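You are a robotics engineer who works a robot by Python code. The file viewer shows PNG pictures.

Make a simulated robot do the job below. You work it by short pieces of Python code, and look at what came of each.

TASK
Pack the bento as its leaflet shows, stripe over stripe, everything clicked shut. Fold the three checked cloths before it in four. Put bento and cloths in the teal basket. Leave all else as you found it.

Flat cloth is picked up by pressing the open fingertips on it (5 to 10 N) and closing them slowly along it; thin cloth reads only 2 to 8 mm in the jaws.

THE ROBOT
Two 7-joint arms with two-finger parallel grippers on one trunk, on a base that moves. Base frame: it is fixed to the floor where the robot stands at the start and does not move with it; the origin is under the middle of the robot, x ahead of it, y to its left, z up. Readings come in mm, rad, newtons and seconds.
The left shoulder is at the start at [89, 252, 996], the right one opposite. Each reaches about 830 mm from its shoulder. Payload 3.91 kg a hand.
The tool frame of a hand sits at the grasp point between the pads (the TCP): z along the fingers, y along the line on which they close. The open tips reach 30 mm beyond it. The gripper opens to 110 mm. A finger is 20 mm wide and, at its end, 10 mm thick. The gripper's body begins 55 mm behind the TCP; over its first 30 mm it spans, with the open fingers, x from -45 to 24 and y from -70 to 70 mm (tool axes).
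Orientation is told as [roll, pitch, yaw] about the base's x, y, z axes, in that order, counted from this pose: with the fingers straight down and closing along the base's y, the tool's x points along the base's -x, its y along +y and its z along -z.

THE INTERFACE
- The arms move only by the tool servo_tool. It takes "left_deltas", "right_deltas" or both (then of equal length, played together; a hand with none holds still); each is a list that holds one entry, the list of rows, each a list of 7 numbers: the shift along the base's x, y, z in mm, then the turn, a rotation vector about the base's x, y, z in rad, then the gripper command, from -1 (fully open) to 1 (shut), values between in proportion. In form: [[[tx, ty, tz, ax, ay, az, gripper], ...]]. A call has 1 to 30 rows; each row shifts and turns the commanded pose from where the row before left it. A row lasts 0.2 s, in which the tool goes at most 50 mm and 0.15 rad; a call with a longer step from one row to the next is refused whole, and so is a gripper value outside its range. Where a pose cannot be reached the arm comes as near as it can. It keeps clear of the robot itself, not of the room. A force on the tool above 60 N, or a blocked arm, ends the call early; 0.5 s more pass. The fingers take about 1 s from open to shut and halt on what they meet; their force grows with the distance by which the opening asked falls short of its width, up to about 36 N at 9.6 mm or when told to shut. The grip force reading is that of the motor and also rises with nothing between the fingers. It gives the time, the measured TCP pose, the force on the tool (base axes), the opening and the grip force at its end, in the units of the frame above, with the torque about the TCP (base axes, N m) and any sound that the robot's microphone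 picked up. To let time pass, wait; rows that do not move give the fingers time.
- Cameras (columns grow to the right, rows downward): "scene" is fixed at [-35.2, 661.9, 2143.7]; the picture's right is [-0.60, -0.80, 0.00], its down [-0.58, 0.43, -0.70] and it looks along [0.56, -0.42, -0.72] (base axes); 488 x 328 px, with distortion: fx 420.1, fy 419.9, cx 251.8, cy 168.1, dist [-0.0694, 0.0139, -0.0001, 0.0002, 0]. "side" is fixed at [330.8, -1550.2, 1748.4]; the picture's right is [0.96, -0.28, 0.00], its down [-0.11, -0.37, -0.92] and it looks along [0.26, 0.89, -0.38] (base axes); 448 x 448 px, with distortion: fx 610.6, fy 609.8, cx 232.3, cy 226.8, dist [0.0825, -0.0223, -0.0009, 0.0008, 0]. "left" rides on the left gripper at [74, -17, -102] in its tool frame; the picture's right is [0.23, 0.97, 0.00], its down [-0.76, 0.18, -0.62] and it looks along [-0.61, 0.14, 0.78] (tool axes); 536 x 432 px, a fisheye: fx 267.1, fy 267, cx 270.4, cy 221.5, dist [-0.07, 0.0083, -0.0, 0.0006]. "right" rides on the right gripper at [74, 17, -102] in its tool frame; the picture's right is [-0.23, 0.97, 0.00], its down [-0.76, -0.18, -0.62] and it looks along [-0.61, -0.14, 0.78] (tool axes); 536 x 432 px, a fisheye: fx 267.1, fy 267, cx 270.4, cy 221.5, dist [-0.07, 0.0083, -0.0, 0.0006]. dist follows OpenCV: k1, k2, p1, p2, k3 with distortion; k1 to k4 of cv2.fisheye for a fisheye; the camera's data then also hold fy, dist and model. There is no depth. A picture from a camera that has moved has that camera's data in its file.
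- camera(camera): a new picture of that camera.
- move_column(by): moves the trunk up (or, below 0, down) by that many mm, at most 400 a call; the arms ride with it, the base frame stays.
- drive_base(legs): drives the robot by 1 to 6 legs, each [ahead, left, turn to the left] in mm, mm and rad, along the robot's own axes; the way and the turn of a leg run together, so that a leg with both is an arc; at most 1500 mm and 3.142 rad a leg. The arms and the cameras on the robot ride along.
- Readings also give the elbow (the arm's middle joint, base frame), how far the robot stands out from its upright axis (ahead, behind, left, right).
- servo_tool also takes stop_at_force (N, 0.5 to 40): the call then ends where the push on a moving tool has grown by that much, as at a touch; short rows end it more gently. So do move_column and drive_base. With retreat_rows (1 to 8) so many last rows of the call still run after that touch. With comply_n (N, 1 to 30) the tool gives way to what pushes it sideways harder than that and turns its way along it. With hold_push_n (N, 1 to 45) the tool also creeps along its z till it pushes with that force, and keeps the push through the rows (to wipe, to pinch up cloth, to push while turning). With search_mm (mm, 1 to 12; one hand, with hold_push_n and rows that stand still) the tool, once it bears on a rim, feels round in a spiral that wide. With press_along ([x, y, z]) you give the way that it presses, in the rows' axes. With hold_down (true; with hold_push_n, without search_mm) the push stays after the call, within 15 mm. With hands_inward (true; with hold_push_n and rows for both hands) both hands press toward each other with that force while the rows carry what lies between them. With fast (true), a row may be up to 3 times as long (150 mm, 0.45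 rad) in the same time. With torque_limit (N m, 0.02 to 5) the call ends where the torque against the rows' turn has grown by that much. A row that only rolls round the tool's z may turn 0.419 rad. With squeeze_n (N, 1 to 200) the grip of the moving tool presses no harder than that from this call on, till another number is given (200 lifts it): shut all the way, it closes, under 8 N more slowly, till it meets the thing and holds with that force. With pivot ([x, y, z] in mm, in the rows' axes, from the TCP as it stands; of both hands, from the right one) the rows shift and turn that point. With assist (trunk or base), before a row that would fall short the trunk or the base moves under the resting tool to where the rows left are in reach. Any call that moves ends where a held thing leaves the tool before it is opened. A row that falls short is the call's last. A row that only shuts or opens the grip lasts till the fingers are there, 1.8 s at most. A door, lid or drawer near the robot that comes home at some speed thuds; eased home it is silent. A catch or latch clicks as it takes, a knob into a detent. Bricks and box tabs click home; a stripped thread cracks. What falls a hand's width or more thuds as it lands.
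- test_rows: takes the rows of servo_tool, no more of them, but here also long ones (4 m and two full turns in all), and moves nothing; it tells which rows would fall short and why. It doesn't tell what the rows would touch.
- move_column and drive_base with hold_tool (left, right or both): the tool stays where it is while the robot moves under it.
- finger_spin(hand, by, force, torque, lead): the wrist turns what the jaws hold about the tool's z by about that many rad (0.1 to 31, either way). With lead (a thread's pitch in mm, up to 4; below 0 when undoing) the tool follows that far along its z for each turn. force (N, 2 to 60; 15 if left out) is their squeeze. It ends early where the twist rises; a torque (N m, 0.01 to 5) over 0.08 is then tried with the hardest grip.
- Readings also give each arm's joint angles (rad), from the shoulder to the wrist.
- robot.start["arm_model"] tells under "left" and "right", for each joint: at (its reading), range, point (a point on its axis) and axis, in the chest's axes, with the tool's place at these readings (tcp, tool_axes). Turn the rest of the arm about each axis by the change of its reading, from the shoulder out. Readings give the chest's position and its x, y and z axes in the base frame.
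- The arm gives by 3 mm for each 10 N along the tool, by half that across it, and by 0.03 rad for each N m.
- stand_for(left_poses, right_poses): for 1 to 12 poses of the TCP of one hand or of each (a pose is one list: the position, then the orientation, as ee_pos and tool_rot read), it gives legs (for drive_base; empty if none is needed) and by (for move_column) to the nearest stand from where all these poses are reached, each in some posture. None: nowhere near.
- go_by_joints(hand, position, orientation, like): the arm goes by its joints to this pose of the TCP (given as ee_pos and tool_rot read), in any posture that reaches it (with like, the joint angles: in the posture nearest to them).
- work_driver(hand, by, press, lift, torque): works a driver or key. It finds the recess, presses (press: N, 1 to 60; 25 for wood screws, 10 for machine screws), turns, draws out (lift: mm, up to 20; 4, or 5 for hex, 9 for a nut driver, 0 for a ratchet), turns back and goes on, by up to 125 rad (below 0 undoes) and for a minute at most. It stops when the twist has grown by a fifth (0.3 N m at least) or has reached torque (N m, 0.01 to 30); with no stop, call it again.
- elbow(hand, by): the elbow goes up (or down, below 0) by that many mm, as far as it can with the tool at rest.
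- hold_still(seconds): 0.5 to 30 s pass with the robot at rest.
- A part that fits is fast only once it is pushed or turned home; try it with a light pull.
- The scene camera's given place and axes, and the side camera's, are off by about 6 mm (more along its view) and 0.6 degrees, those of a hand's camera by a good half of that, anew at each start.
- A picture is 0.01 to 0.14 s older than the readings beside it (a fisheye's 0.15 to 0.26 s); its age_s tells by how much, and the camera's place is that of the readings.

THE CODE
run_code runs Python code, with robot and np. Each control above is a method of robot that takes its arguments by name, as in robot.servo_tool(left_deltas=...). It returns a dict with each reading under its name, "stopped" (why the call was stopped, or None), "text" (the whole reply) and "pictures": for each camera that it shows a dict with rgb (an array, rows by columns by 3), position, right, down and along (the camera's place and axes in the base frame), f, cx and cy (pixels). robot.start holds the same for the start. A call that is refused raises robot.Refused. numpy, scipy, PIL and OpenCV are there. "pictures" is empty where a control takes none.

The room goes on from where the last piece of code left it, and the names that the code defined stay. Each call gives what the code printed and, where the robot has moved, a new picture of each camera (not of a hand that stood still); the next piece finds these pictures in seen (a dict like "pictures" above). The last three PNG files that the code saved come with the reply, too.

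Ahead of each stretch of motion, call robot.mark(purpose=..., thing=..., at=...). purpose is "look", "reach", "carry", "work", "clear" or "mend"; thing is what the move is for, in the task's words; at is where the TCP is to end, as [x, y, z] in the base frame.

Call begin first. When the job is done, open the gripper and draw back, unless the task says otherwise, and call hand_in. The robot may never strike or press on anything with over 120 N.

Request:
begin()

```text
The code runs in /workdir/runs/start0.
time_s: 0.0
left_ee_pos: [436.3, 179.6, 1040.8]
left_tool_rot: [-0.007, -0.007, 0.0]
left_force: [0.0, 0.0, 0.0]
left_ft_torque: [0.0, 0.0, 0.0]
left_opening: 110.0
left_grip_force: 0.2
left_joint angles: [2.496, 0.682, -1.189, 1.887, -1.141, 2.009, -1.794]
left_elbow: [349.0, 440.1, 1087.1]
right_ee_pos: [337.9, -142.2, 1034.3]
right_tool_rot: [-0.005, -0.005, -0.003]
right_force: [0.0, 0.0, 0.0]
right_ft_torque: [0.0, 0.0, 0.0]
right_opening: 110.0
right_grip_force: 0.1
right_joint angles: [2.428, 0.572, -0.988, 2.161, 2.169, -2.016, 1.787]
right_elbow: [369.8, -410.8, 1078.0]
trunk travel left (down, up): [-255.0, 260.0]
robot x, y, heading: [0.6, 3.5, -0.002]
stands out: [480.0, 320.0, 510.0, 490.0]
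chest position: [72.4, 0.1, 1007.5]
chest axes: [[0.8094, 0.0, -0.5873], [0.0, 1.0, 0.0], [0.5873, 0.0, 0.8094]]
at 0 s; pictures: scene, right, left, side
```

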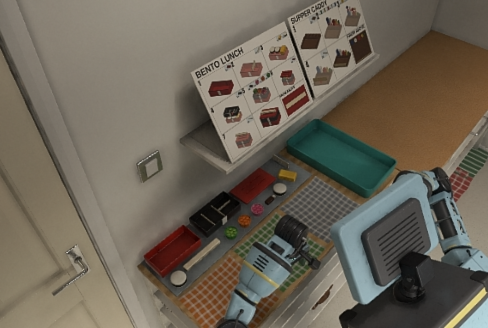

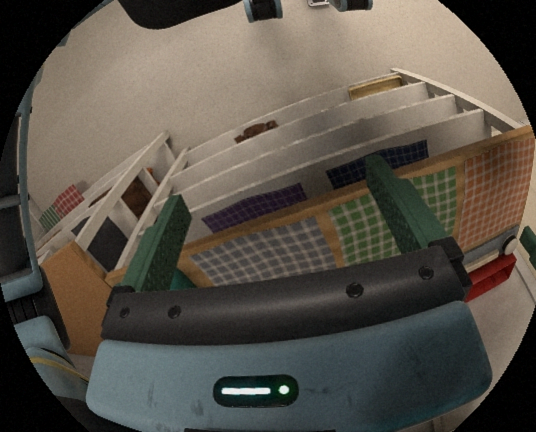

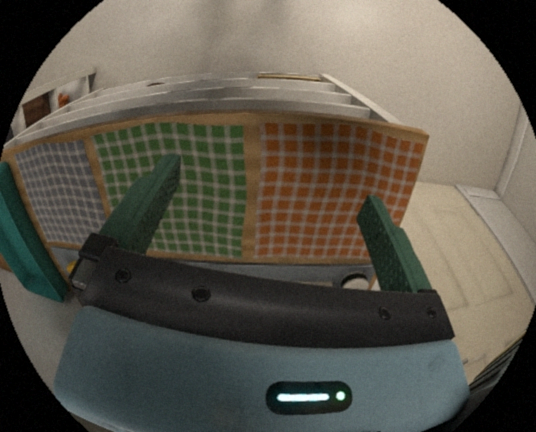

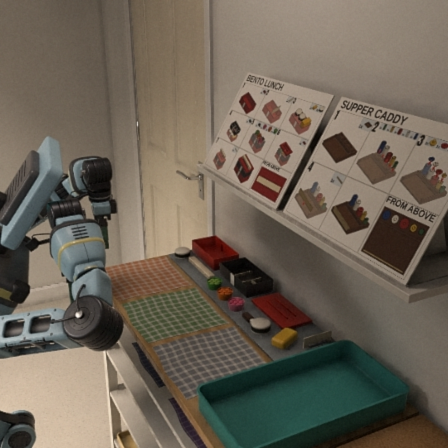

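```python
from PIL import Image
import cv2, json
print(robot.start.keys())
for k,v in robot.start['pictures'].items():
    print(k,{a:(b if a!='rgb' else b.shape) for a,b in v.items()})
print(robot.start['arm_model'])
def up(img,box,s,name):
    x0,y0,x1,y1=box
    im=Image.fromarray(np.asarray(img).astype(np.uint8)[y0:y1,x0:x1]).resize((int((x1-x0)*s),int((y1-y0)*s)),Image.BICUBIC)
    im.save(name)
P=robot.start['pictures']
up(P['scene']['rgb'],(180,0,390,170),6,'a.png')
up(P['scene']['rgb'],(130,110,410,328),5,'b.png')
up(P['side']['rgb'],(90,220,420,448),4,'c.png')
```

```text
dict_keys(['stopped', 'text', 'time_s', 'left_ee_pos', 'left_tool_rot', 'left_force', 'left_ft_torque', 'left_opening', 'left_grip_force', 'left_joint angles', 'left_elbow', 'right_ee_pos', 'right_tool_rot', 'right_force', 'right_ft_torque', 'right_opening', 'right_grip_force', 'right_joint angles', 'right_elbow', 'trunk travel left (down, up)', 'robot x, y, heading', 'stands out', 'chest position', 'chest axes', 'pictures', 'arm_model'])
scene {'position': array([ -35.2,  661.9, 2143.7]), 'right': array([-0.5969, -0.8023,  0.    ]), 'down': array([-0.5759,  0.4285, -0.6962]), 'along': array([ 0.5585, -0.4156, -0.7179]), 'f': 420.1, 'cx': 251.8, 'cy': 168.1, 'fy': 419.9, 'dist': array([-0.0694,  0.0139, -0.0001,  0.0002,  0.    ]), 'model': 'radial', 'age_s': 0.089, 'rgb': (328, 488, 3)}
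right {'position': array([ 263.7, -124.7, 1135.4]), 'right': array([ 0.2321,  0.9727, -0.0035]), 'down': array([ 0.7576, -0.1786,  0.6278]), 'along': array([ 0.61  , -0.1483, -0.7783]), 'f': 267.1, 'cx': 270.4, 'cy': 221.5, 'fy': 267.0, 'dist': array([-0.07  ,  0.0083, -0.    ,  0.0006]), 'model': 'fisheye', 'age_s': 0.226, 'rgb': (432, 536, 3)}
left {'position': array([ 362. ,  163.3, 1142.5]), 'right': array([-0.2262,  0.974 , -0.007 ]), 'down': array([0.758 , 0.1806, 0.6268]), 'along': array([ 0.6118,  0.1364, -0.7792]), 'f': 267.1, 'cx': 270.4, 'cy': 221.5, 'fy': 267.0, 'dist': array([-0.07  ,  0.0083, -0.    ,  0.0006]), 'model': 'fisheye', 'age_s': 0.21, 'rgb': (432, 536, 3)}
side {'position': array([  330.8, -1550.2,  1748.4]), 'right': array([ 0.9603, -0.2789,  0.    ]), 'down': array([-0.1061, -0.3654, -0.9248]), 'along': array([ 0.2579,  0.8881, -0.3805]), 'f': 610.6, 'cx': 232.3, 'cy': 226.8, 'fy': 609.8, 'dist': array([ 0.0825, -0.0223, -0.0009,  0.0008,  0.    ]), 'model': 'radial', 'age_s': 0.116, 'rgb': (448, 448, 3)}
{'left': {'at': [2.49547, 0.68155, -1.18944, 1.886, -1.14197, 2.00852, -1.7942], 'range': [[-1.15192, 2.96706], [-0.40143, 2.56563], [-2.56563, 2.56563], [0.03491, 2.51327], [-2.86234, 2.86234], [-2.00713, 2.00713], [-3.00197, 3.00197]], 'point': [[20.0, 182.0, 0.0], [20.0, 252.0, 0.0], [66.7, 314.9, 61.9], [177.3, 440.1, 227.1], [182.0, 364.8, 296.9], [162.6, 180.8, 394.0], [195.2, 180.5, 349.6]], 'axis': [[0.0, -1.0, 0.0], [-0.7984, 0.0, 0.6021], [-0.4676, -0.6301, -0.62], [0.8823, -0.2891, -0.3716], [0.0928, 0.8806, -0.4648], [0.7866, 0.2214, 0.5765], [-0.5923, 0.0062, 0.8057]], 'slides': [False, False, False, False, False, False, False], 'tcp': [275.1, 179.6, 240.9], 'tool_axes': [[-0.8057, 0.0001, -0.5923], [0.0037, 1.0, -0.0049], [0.5923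, -0.0062, -0.8057]]}, 'right': {'at': [2.42723, 0.57282, -0.98786, 2.16054, 2.16962, -2.01568, 1.78774], 'range': [[-1.15192, 2.96706], [-0.40143, 2.56563], [-2.56563, 2.56563], [0.03491, 2.51327], [-2.86234, 2.86234], [-2.00713, 2.00713], [-3.00197, 3.00197]], 'point': [[20.0, -182.0, 0.0], [20.0, -252.0, 0.0], [75.0, -306.1, 63.4], [199.6, -411.3, 232.4], [171.5, -326.2, 282.6], [86.8, -141.4, 330.8], [119.4, -141.7, 286.5]], 'axis': [[0.0, -1.0, 0.0], [0.7555, 0.0, -0.6551], [0.5505, -0.5421, 0.6349], [-0.8263, -0.4625, 0.3215], [-0.4054, 0.8845, 0.2307], [0.7888, 0.211, 0.5773], [0.5915, -0.0052, -0.8063]], 'slides': [False, False, False, False, False, False, False], 'tcp': [199.2, -142.4, 177.6], 'tool_axes': [[-0.8063, 0.0043, -0.5915], [0.0066, 1.0, -0.0016], [0.5915, -0.0052, -0.8063]]}}
at 0 s; pictures: a.png, b.png, c.png
```

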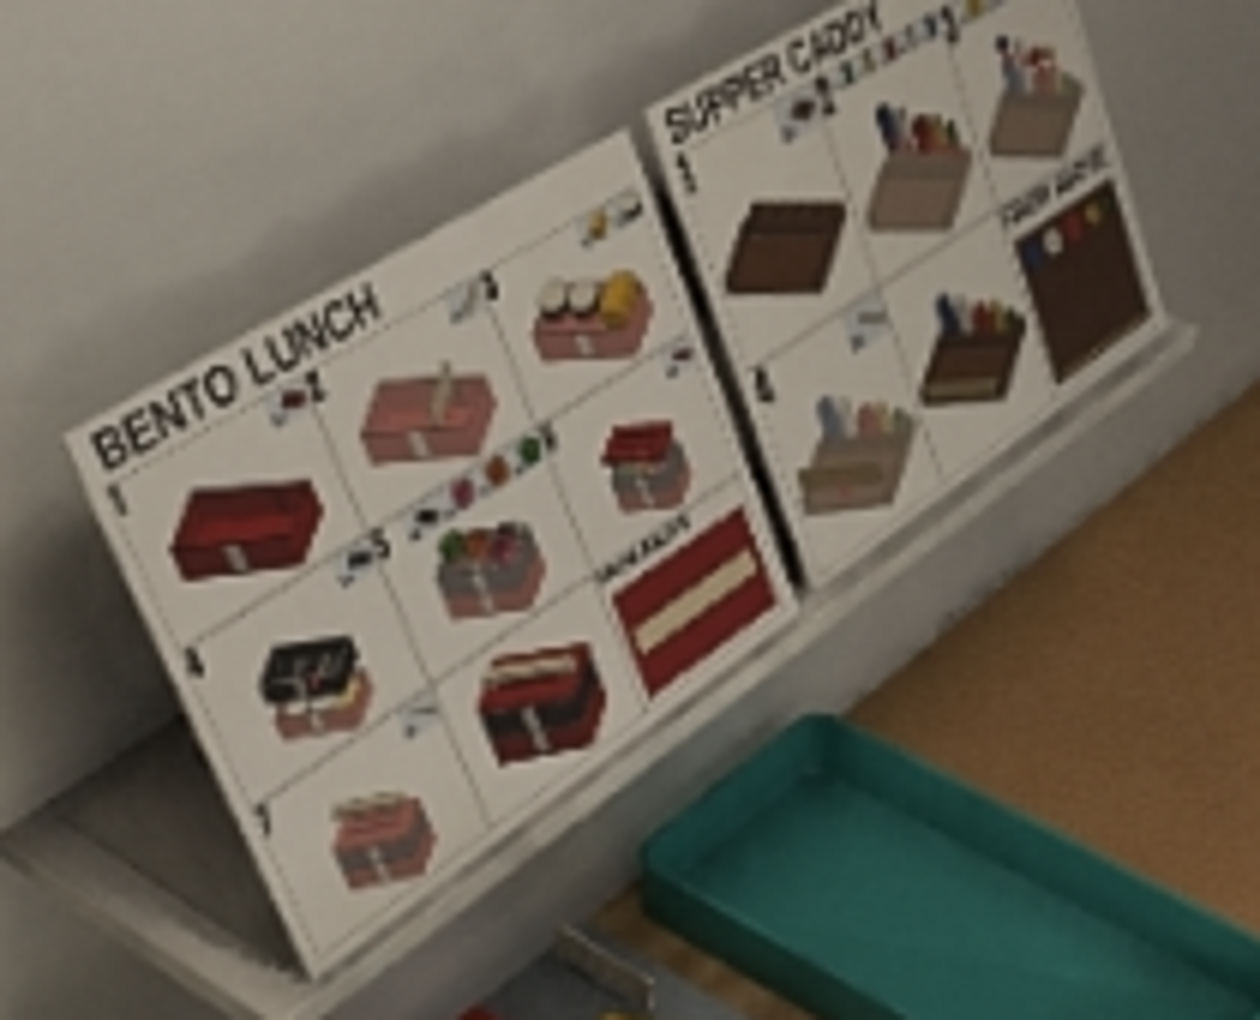

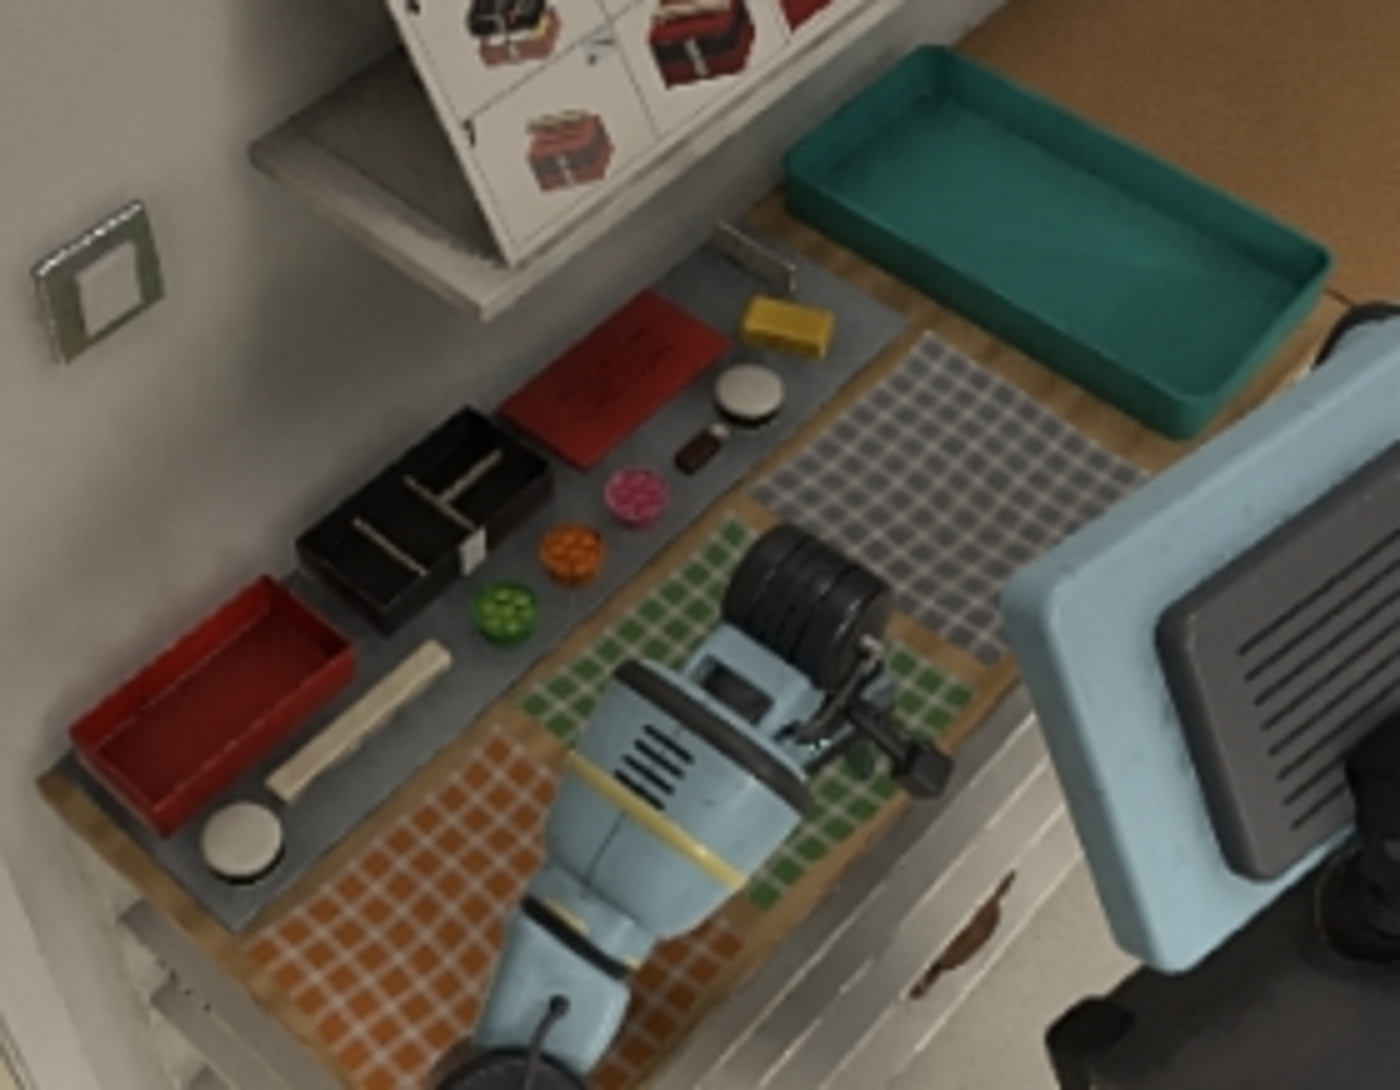

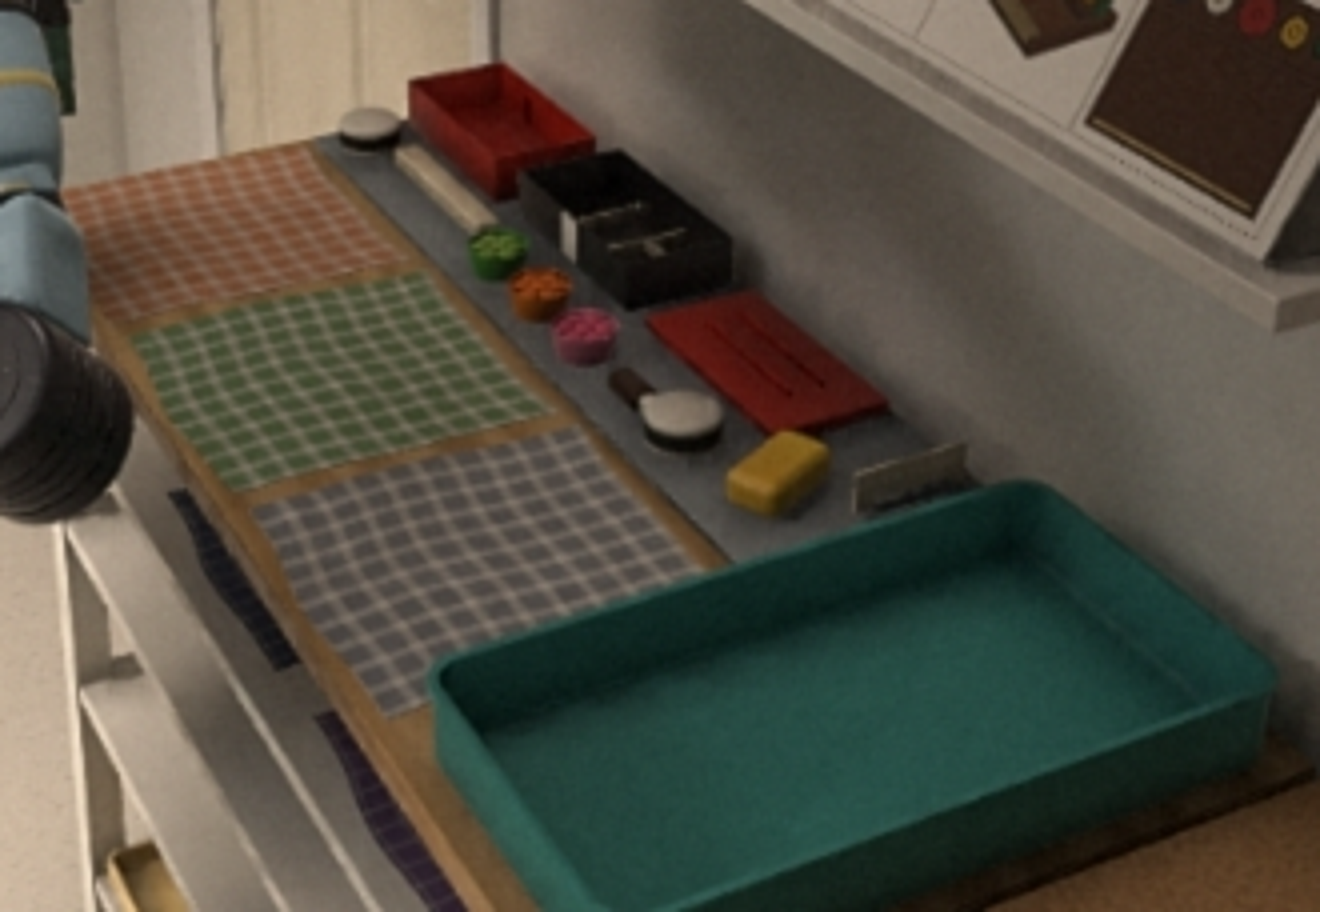

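```python
def grab(cam,n=1):
    ims=[];p=None
    for i in range(n):
        r=robot.camera(camera=cam); p=r['pictures'][cam]; ims.append(np.asarray(p['rgb']).astype(np.float32))
    p=dict(p); p['rgb']=np.mean(ims,0); return p
def Kof(p): return np.array([[p['f'],0,p['cx']],[0,p.get('fy',p['f']),p['cy']],[0,0,1.]])
def Rof(p):
    R=np.array([p['right'],p['down'],p['along']],float)
    u,s,vt=np.linalg.svd(R); return u@vt
def proj(p,X):
    X=np.atleast_2d(np.array(X,float)); Xc=(X-np.array(p['position']))@Rof(p).T
    d=np.array(p['dist'],float)
    if p['model']=='fisheye':
        r=np.hypot(Xc[:,0],Xc[:,1])+1e-12; th=np.arctan2(r,Xc[:,2])
        td=th*(1+d[0]*th**2+d[1]*th**4+d[2]*th**6+d[3]*th**8)
        x=Xc[:,0]/r*td; y=Xc[:,1]/r*td
    else:
        a=Xc[:,0]/Xc[:,2]; b=Xc[:,1]/Xc[:,2]; r2=a*a+b*b
        k=1+d[0]*r2+d[1]*r2**2+d[4]*r2**3
        x=a*k+2*d[2]*a*b+d[3]*(r2+2*a*a); y=b*k+d[2]*(r2+2*b*b)+2*d[3]*a*b
    return np.stack([p['f']*x+p['cx'],p.get('fy',p['f'])*y+p['cy']],1)
def ray(p,uv):
    uv=np.atleast_2d(np.array(uv,float)); d=np.array(p['dist'],float)
    if p['model']=='fisheye':
        x=(uv[:,0]-p['cx'])/p['f']; y=(uv[:,1]-p['cy'])/p['fy']; td=np.hypot(x,y)+1e-12; th=td.copy()
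        for i in range(30):
            f=th*(1+d[0]*th**2+d[1]*th**4+d[2]*th**6+d[3]*th**8)-td
            df=1+3*d[0]*th**2+5*d[1]*th**4+7*d[2]*th**6+9*d[3]*th**8
            th-=f/df
        v=np.stack([np.sin(th)*x/td,np.sin(th)*y/td,np.cos(th)],1)
    else:
        n=cv2.undistortPoints(uv.reshape(-1,1,2),Kof(p),d).reshape(-1,2)
        v=np.c_[n,np.ones(len(n))]; v/=np.linalg.norm(v,axis=1)[:,None]
    return v@Rof(p)
def onz(p,uv,z):
    v=ray(p,uv); o=np.array(p['position'],float); t=(z-o[2])/v[:,2]; return o+v*t[:,None]
def tri(obs):
    A=np.zeros((3,3));b=np.zeros(3)
    for p,uv in obs:
        v=ray(p,uv)[0]; M=np.eye(3)-np.outer(v,v); A+=M; b+=M@np.array(p['position'])
    X=np.linalg.solve(A,b); return X,[np.round(proj(p,X)[0]-np.array(uv),1) for p,uv in obs]
def up(img,box,s,name,gain=1.0,gamma=1.0,ticks=True):
    x0,y0,x1,y1=box
    a=np.asarray(img,np.float32)[y0:y1,x0:x1]
    a=cv2.resize(a,None,fx=s,fy=s,interpolation=cv2.INTER_CUBIC)
    a=(np.clip(a*gain/255,0,1)**gamma*255).astype(np.uint8).copy()
    if ticks:
        st=10 if s>=5 else 20
        for x in range((x0//st+1)*st,x1,st):
            X=int((x-x0+.5)*s); cv2.line(a,(X,0),(X,8),(255,255,0),1); cv2.putText(a,str(x),(X-12,20),0,0.38,(255,255,0),1)
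        for y in range((y0//st+1)*st,y1,st):
            Y=int((y-y0+.5)*s); cv2.line(a,(0,Y),(8,Y),(255,255,0),1); cv2.putText(a,str(y),(10,Y+4),0,0.38,(255,255,0),1)
    Image.fromarray(a).save(name)
S0=grab('scene',12); D0=grab('side',12); L0=grab('left',6); R0=grab('right',6)
up(D0['rgb'],(195,60,345,215),8,'a.png',1.4)
up(S0['rgb'],(185,35,320,170),9,'b.png',1.4)
up(S0['rgb'],(130,150,320,310),7,'c.png',1.5,0.8)
```

```text
at 0 s; pictures: a.png, b.png, c.png
```

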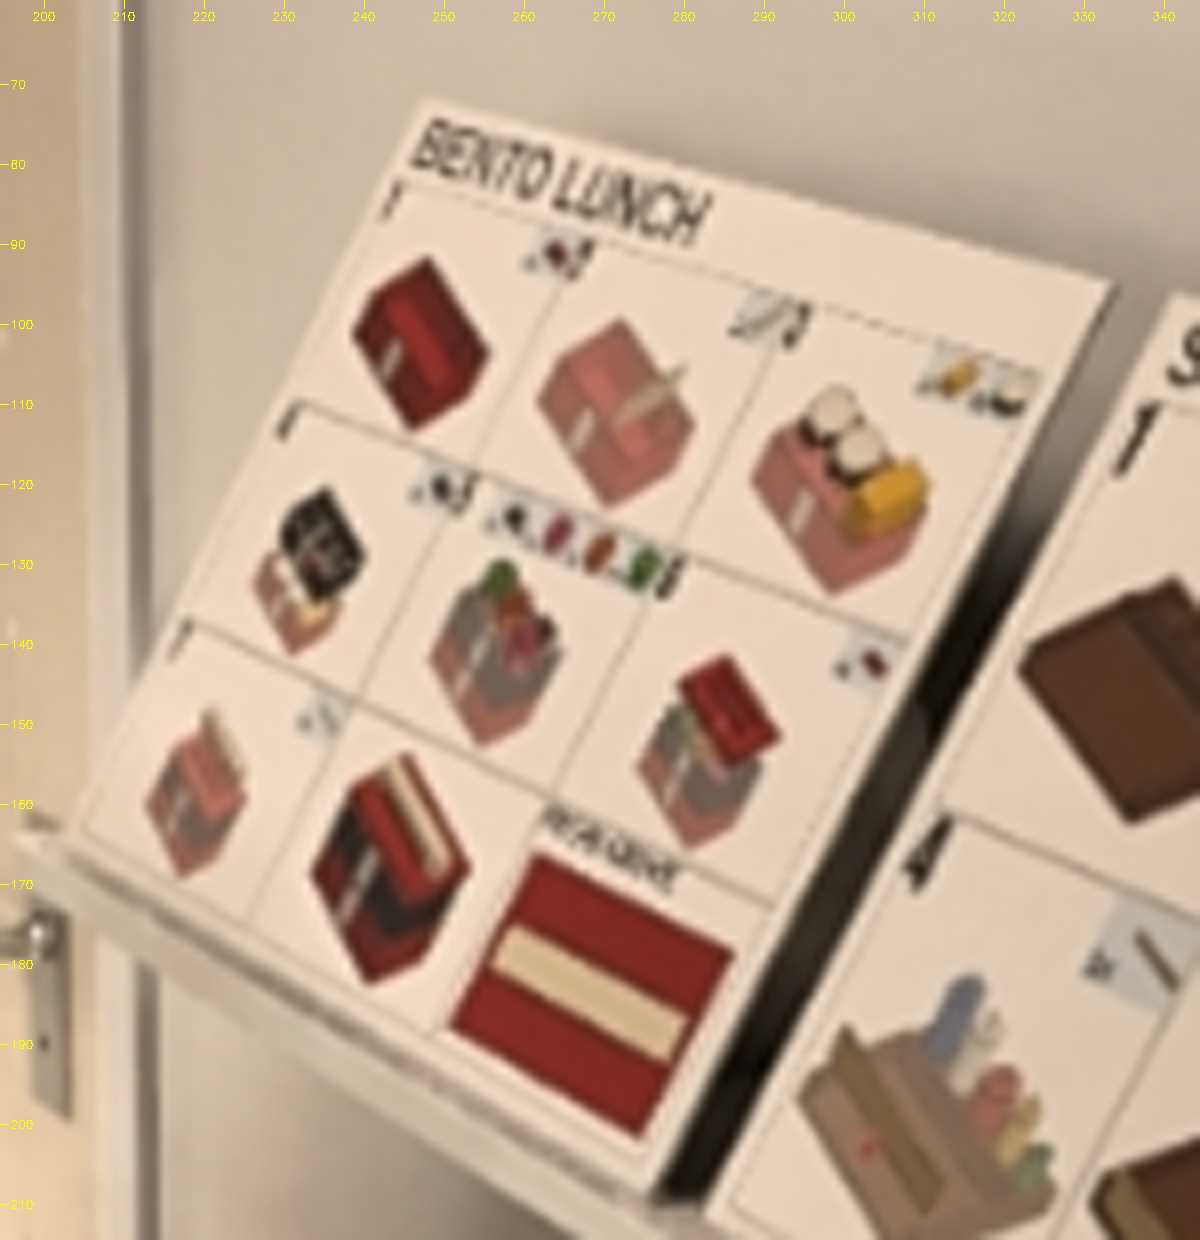

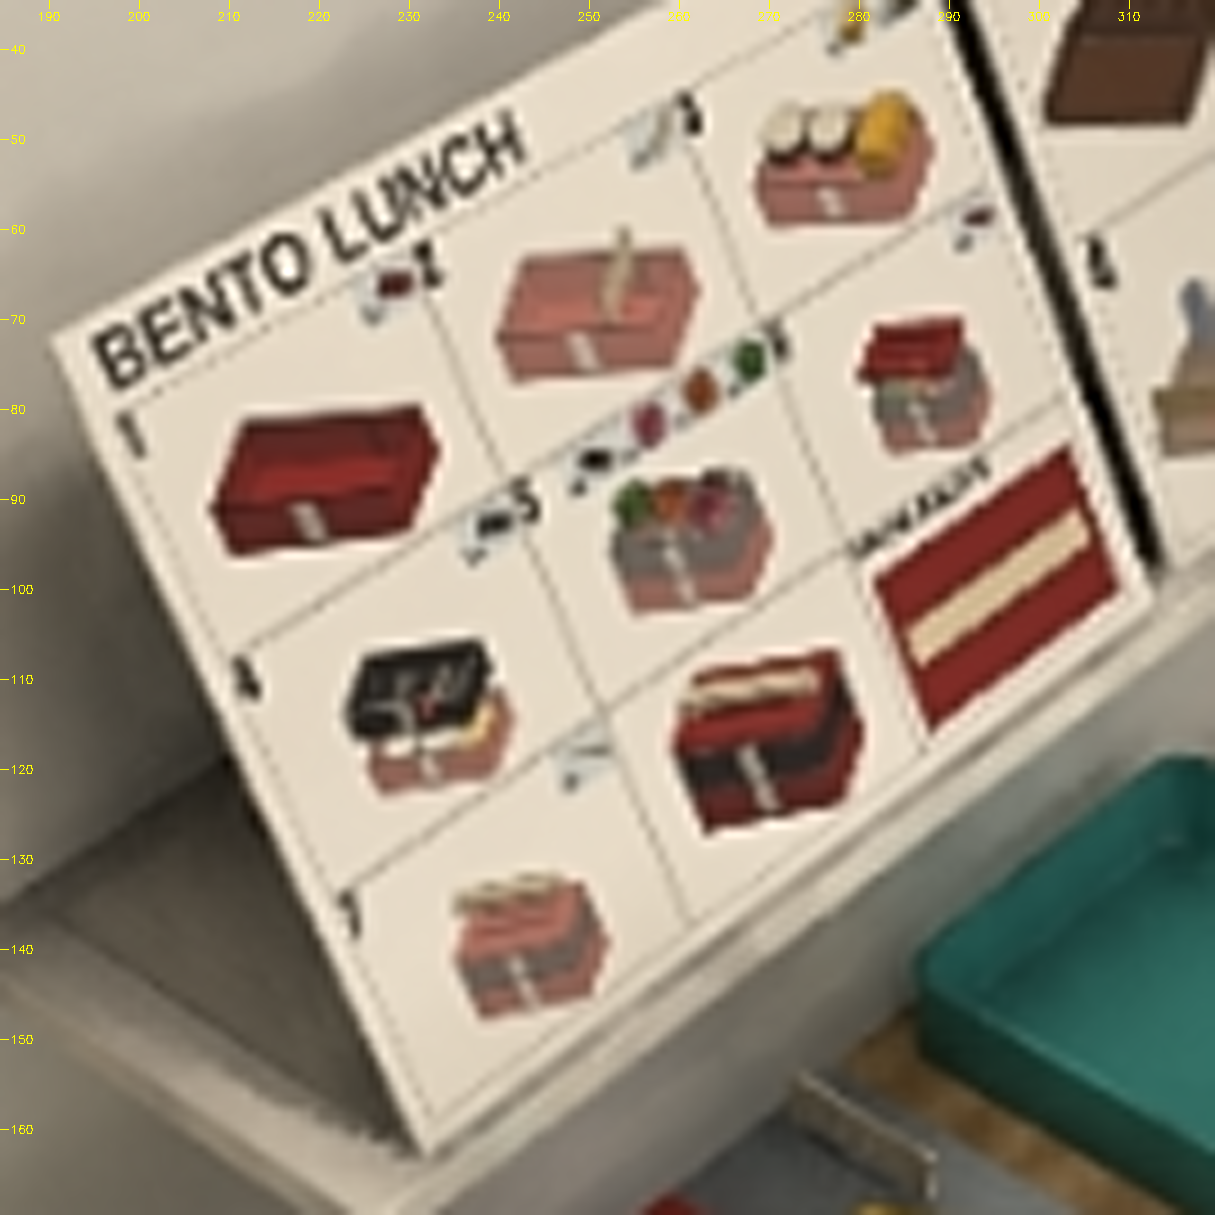

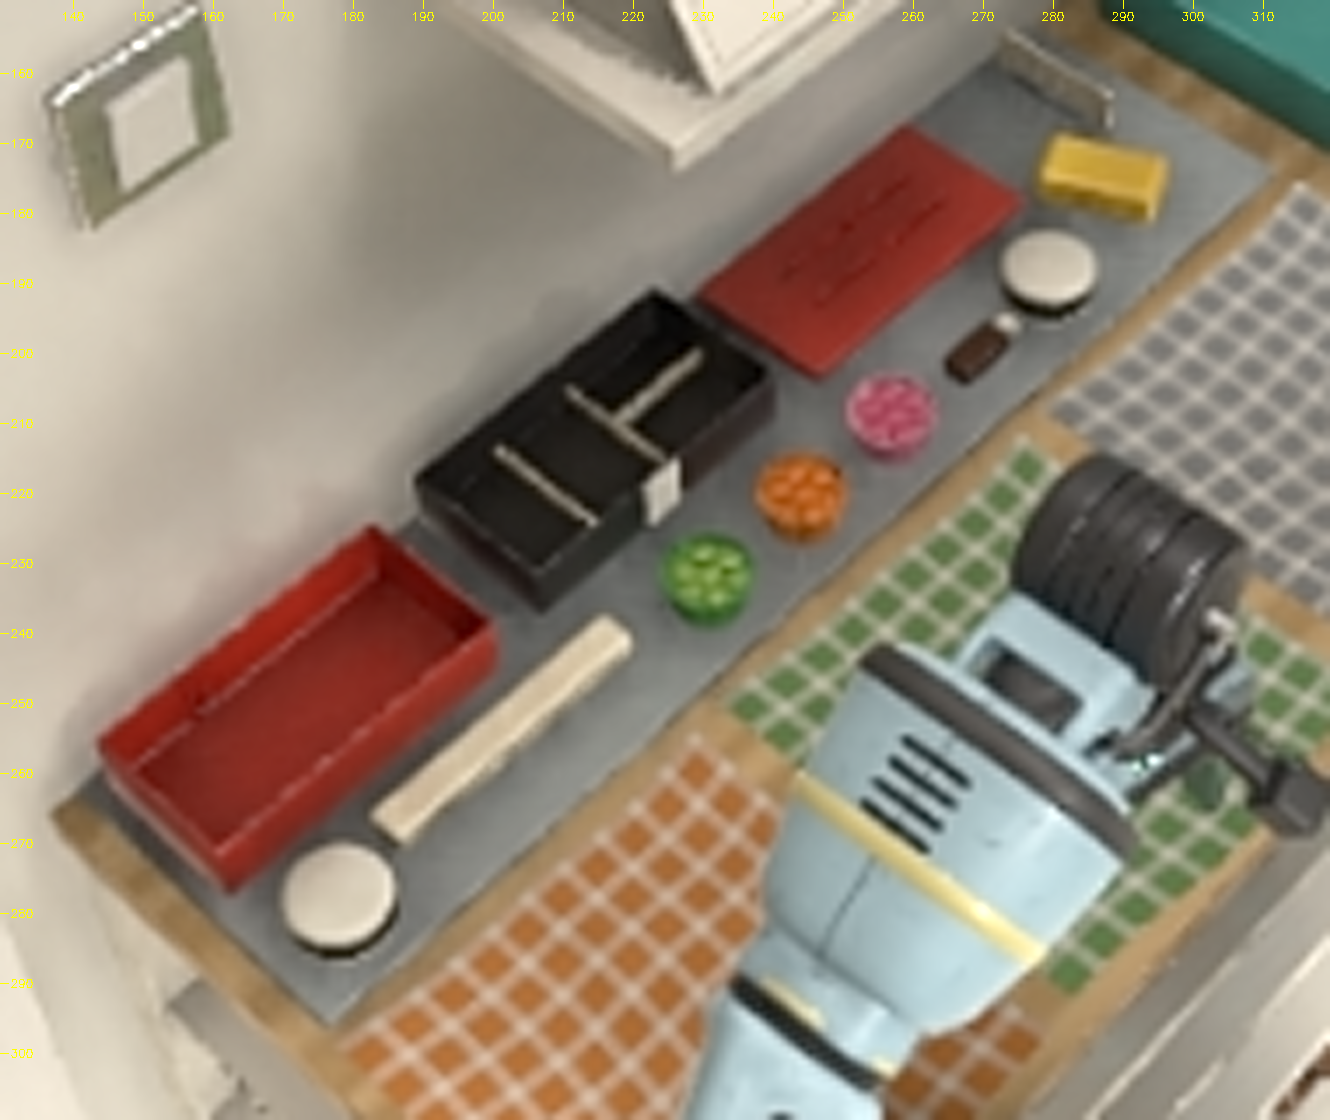

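```python
up(D0['rgb'],(165,225,265,320),12,'a.png',1.8,0.75)
up(D0['rgb'],(225,275,345,365),10,'b.png',1.8,0.75)
up(S0['rgb'],(135,180,245,300),10,'c.png',2.0,0.7)
```

```text
at 0 s; pictures: a.png, b.png, c.png
```

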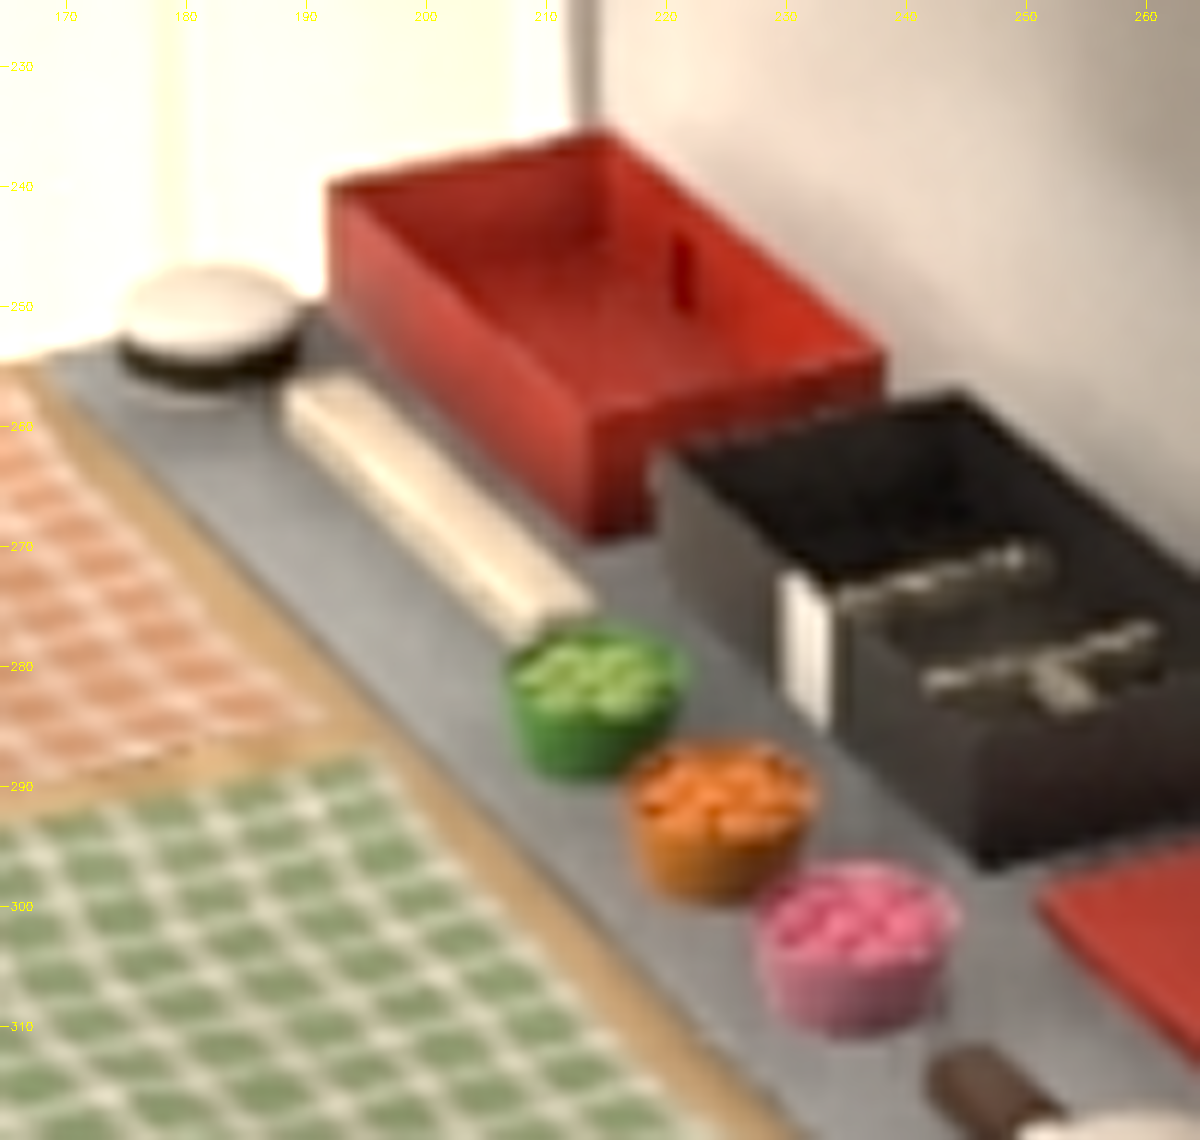

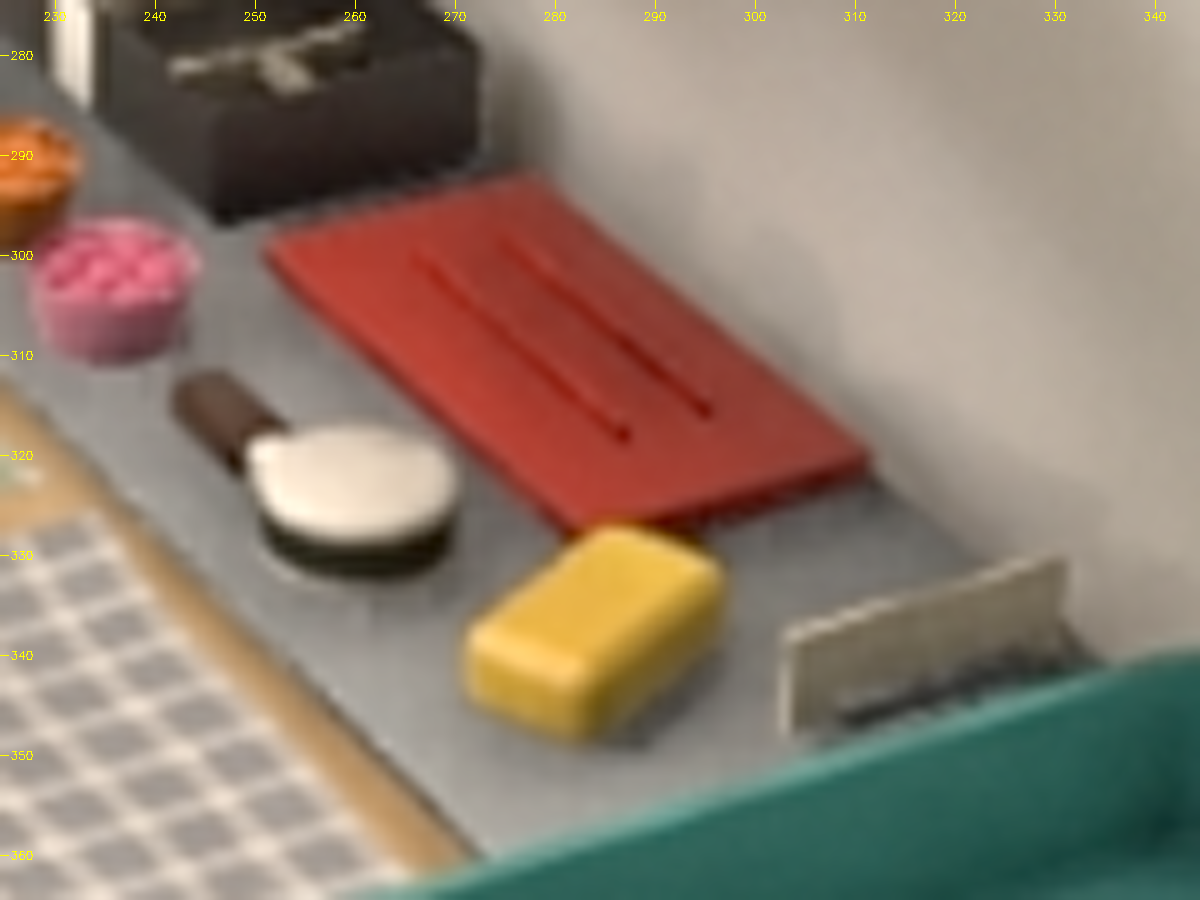

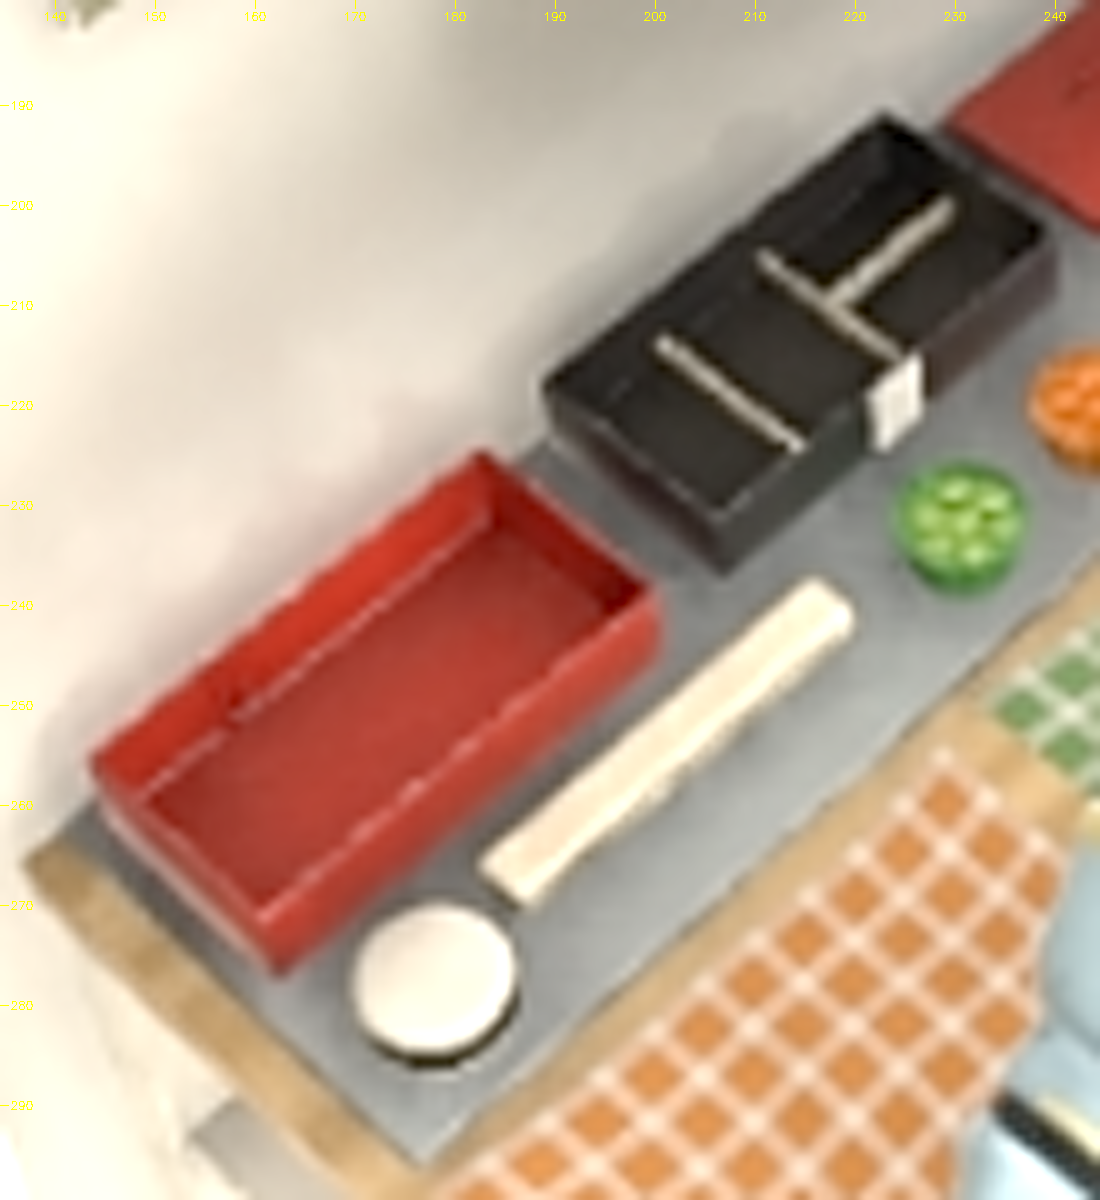

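```python
np.set_printoptions(precision=1,suppress=True,linewidth=160)
pairs={
'red far-left top':((143.3,256),(214.5,235.3)),
'red near-left top':((160.5,271.5),(191.8,239.8)),
'red near-right top':((200,238.8),(213.5,259.3)),
'red far-right top':((182.7,224.3),(238.2,253.8)),
'red near-right bot':((200.5,245),(213.7,270)),
'blk far-left top':((188.5,218.3),(244.3,256.8)),
'blk near-left top':((206,231),(218.5,262.3)),
'blk near-right top':((239.7,202.7),(246,285)),
'blk far-right top':((222.8,190.6),(272.3,279)),
'blk near-right bot':((240,208.7),(246.8,297)),
'lid near-left':((246,202.5),(250.7,299.3)),
'lid far-left':((229,191.5),(277.8,291.8)),
'lid far-right':((258.8,167.3),(311.5,320)),
'div far top':((273.5,154),(331,330)),
'div near top':((288.3,163.2),(302.8,338)),
'div near bot':((288,168.3),(303,348.5)),
'rice1 top':((177.8,277),(182,250)),
'rice2 top':((279.4,187.8),(260,322.5)),
'green top':((230.6,231.3),(214.3,280.6)),
'orange top':((244,220),(224.6,290.4)),
'pink top':((256.8,208.5),(235.8,301.2)),
'orange cloth corner':((228.8,254.3),(191.5,284)),
'green cloth corner':((232.8,250.3),(195.5,287)),
'green cloth corner2':((275.8,211.3),(229,322.3)),
'grey cloth corner':((278.8,208.5),(234,325.5)),
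'egg top':((287.3,173.5),(284.5,334)),
'leaf TL':((190,71.8),(247.5,72)),
'leaf BL':((232,163),(202.5,165)),
'leaf BR':((312.8,100.5),(275.5,210)),
'leaf TR':((285,21),(333.5,95)),
}
for k,(a,b) in pairs.items():
    X,e=tri([(S0,a),(D0,b)]); print(k,X,e)
```

```text
red far-left top [852.8 487.6 848.5] [array([-0.1, -0.1]), array([-0.1,  0.1])]
red near-left top [760.6 467.7 849.1] [array([-0.2, -0.3]), array([-0.3,  0.2])]
red near-right top [795.4 283.7 849.2] [array([-0.2, -0.3]), array([-0.3,  0.2])]
red far-right top [889.7 302.  850. ] [array([-0.1, -0.1]), array([-0.1,  0.1])]
red near-right bot [796.3 285.1 807.9] [array([-0.1, -0.2]), array([-0.2,  0.1])]
blk far-left top [901.4 269.7 851.1] [array([-0.2, -0.3]), array([-0.3,  0.2])]
blk near-left top [805.8 248.8 854.2] [array([0.2, 0.3]), array([ 0.3, -0.2])]
blk near-right top [844.7  67.3 853.1] [array([-0.1, -0.1]), array([-0.1,  0.1])]
blk far-right top [938.3  85.1 852. ] [array([-0. , -0.1]), array([-0.1,  0.1])]
blk near-right bot [847.1  65.2 811.2] [array([-0.1, -0.1]), array([-0.1,  0.1])]
lid near-left [850.3  31.8 821.4] [array([0.1, 0.2]), array([ 0.2, -0.2])]
lid far-left [944.6  52.6 820.5] [array([-0.2, -0.4]), array([-0.5,  0.4])]
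lid far-right [ 981.5 -132.5  819.7] [array([-0.1, -0.2]), array([-0.2,  0.2])]
div far top [ 997.1 -225.7  837.8] [array([-0.3, -0.6]), array([-0.8,  0.7])]
div near top [ 909.6 -240.2  838.1] [array([-0. , -0.1]), array([-0.1,  0.1])]
div near bot [ 910.6 -241.6  805. ] [array([-0.1, -0.2]), array([-0.3,  0.2])]
rice1 top [715.2 426.6 832.1] [array([-0.1, -0.2]), array([-0.2,  0.1])]
rice2 top [ 826.9 -122.3  831. ] [array([-0.1, -0.2]), array([-0.3,  0.2])]
green top [767.4 166.2 830. ] [array([-0.2, -0.2]), array([-0.3,  0.2])]
orange top [781.4  93.3 829.3] [array([-0.2, -0.3]), array([-0.4,  0.3])]
pink top [796.7  18.6 828.9] [array([-0.1, -0.2]), array([-0.2,  0.2])]
orange cloth corner [703.1 219.9 800.2] [array([-0.1, -0.2]), array([-0.2,  0.1])]
green cloth corner [710.6 197.3 798.7] [array([-0.3, -0.4]), array([-0.5,  0.3])]
green cloth corner2 [756.5 -48.1 800.7] [array([-0.1, -0.1]), array([-0.1,  0.1])]
grey cloth corner [764.  -68.4 799. ] [array([-0.4, -0.5]), array([-0.8,  0.5])]
egg top [ 870.6 -201.   832.4] [array([-0.3, -0.4]), array([-0.6,  0.5])]
leaf TL [ 884.2  195.  1485.3] [array([0.1, 0.3]), array([ 0.2, -0.2])]
leaf BL [ 735.6  165.  1223.7] [array([-0.1, -0.2]), array([-0.2,  0.2])]
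leaf BR [ 819.  -250.1 1224.5] [array([0.3, 0.6]), array([ 0.7, -0.7])]
leaf TR [ 964.2 -220.3 1484.8] [array([-0.1, -0.3]), array([-0.2,  0.3])]
at 0 s; pictures: none, as the robot has not moved
```

```python
TH=0.198
def c2b(u,v,z=0.): return np.array([u*np.cos(TH)-v*np.sin(TH),u*np.sin(TH)+v*np.cos(TH),z])
def b2c(X):
    X=np.array(X,float); return np.stack([X[...,0]*np.cos(TH)+X[...,1]*np.sin(TH),-X[...,0]*np.sin(TH)+X[...,1]*np.cos(TH),X[...,2]],-1)
def ortho(p,z,ur,vr,s,name=None,gain=1.5,gamma=0.8,step=50,marks=()):
    # picture: up=+u, left=+v
    us=np.arange(ur[1],ur[0],-1/s); vs=np.arange(vr[1],vr[0],-1/s)
    V,U=np.meshgrid(vs,us)
    X=np.stack([U*np.cos(TH)-V*np.sin(TH),U*np.sin(TH)+V*np.cos(TH),np.full_like(U,z)],-1).reshape(-1,3)
    uv=proj(p,X).reshape(U.shape+(2,)).astype(np.float32)
    a=cv2.remap(np.asarray(p['rgb'],np.float32),uv[...,0],uv[...,1],cv2.INTER_CUBIC)
    a=(np.clip(a*gain/255,0,1)**gamma*255).astype(np.uint8).copy()
    if step:
        o=a.copy()
        for u in np.arange(np.ceil(ur[0]/step)*step,ur[1],step):
            Y=int(round((ur[1]-u)*s)); cv2.line(o,(0,Y),(a.shape[1],Y),(0,255,255),1)
        for v in np.arange(np.ceil(vr[0]/step)*step,vr[1],step):
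            Xp=int(round((vr[1]-v)*s)); cv2.line(o,(Xp,0),(Xp,a.shape[0]),(0,255,255),1)
        a=cv2.addWeighted(a,0.75,o,0.25,0)
        for u in np.arange(np.ceil(ur[0]/step)*step,ur[1],step):
            Y=int(round((ur[1]-u)*s)); cv2.putText(a,str(int(u)),(2,Y-2),0,0.4,(255,255,0),1)
        for v in np.arange(np.ceil(vr[0]/step)*step,vr[1],step):
            Xp=int(round((vr[1]-v)*s)); cv2.putText(a,str(int(v)),(Xp+2,12),0,0.4,(255,255,0),1)
    for (u,v) in marks:
        cv2.drawMarker(a,(int(round((vr[1]-v)*s)),int(round((ur[1]-u)*s))),(0,0,255),cv2.MARKER_CROSS,10,1)
    if name: Image.fromarray(a).save(name)
    return a
for k,(a,b) in pairs.items():
    X,e=tri([(S0,a),(D0,b)]); print(k,b2c(X))
ortho(S0,800,(380,1020),(-850,420),1.15,'a.png')
ortho(D0,800,(380,1020),(-850,420),1.15,'b.png')
ortho(L0,800,(380,1020),(-850,420),1.15,'c.png');
```

```text
red far-left top [932.  310.4 848.5]
red near-left top [837.8 309.  849.1]
red near-right top [835.6 121.8 849.2]
red far-right top [931.8 121.1 850. ]
red near-right bot [836.8 122.9 807.9]
blk far-left top [936.9  87.1 851.1]
blk near-left top [839.   85.5 854.2]
blk near-right top [ 841.5 -100.2  853.1]
blk far-right top [ 936.7 -101.2  852. ]
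blk near-right bot [ 843.3 -102.7  811.2]
lid near-left [ 839.9 -136.1  821.4]
lid far-left [ 936.5 -134.2  820.5]
lid far-right [ 936.3 -323.   819.7]
div far top [ 933.2 -417.5  837.8]
div near top [ 844.6 -414.5  838.1]
div near bot [ 845.3 -416.   805. ]
rice1 top [785.1 277.6 832.1]
rice2 top [ 786.7 -282.5  831. ]
green top [785.  12. 830.]
orange top [784.5 -62.3 829.3]
pink top [ 784.8 -138.4  828.9]
orange cloth corner [732.6  77.3 800.2]
green cloth corner [735.5  53.7 798.7]
green cloth corner2 [ 732.2 -195.9  800.7]
grey cloth corner [ 735.6 -217.3  799. ]
egg top [ 814.  -368.3  832.4]
leaf TL [ 905.3   17.3 1485.3]
leaf BL [ 753.7   17.1 1223.7]
leaf BR [ 753.8 -406.3 1224.5]
leaf TR [ 902.  -405.6 1484.8]
at 0 s; pictures: a.png, b.png, c.png
```

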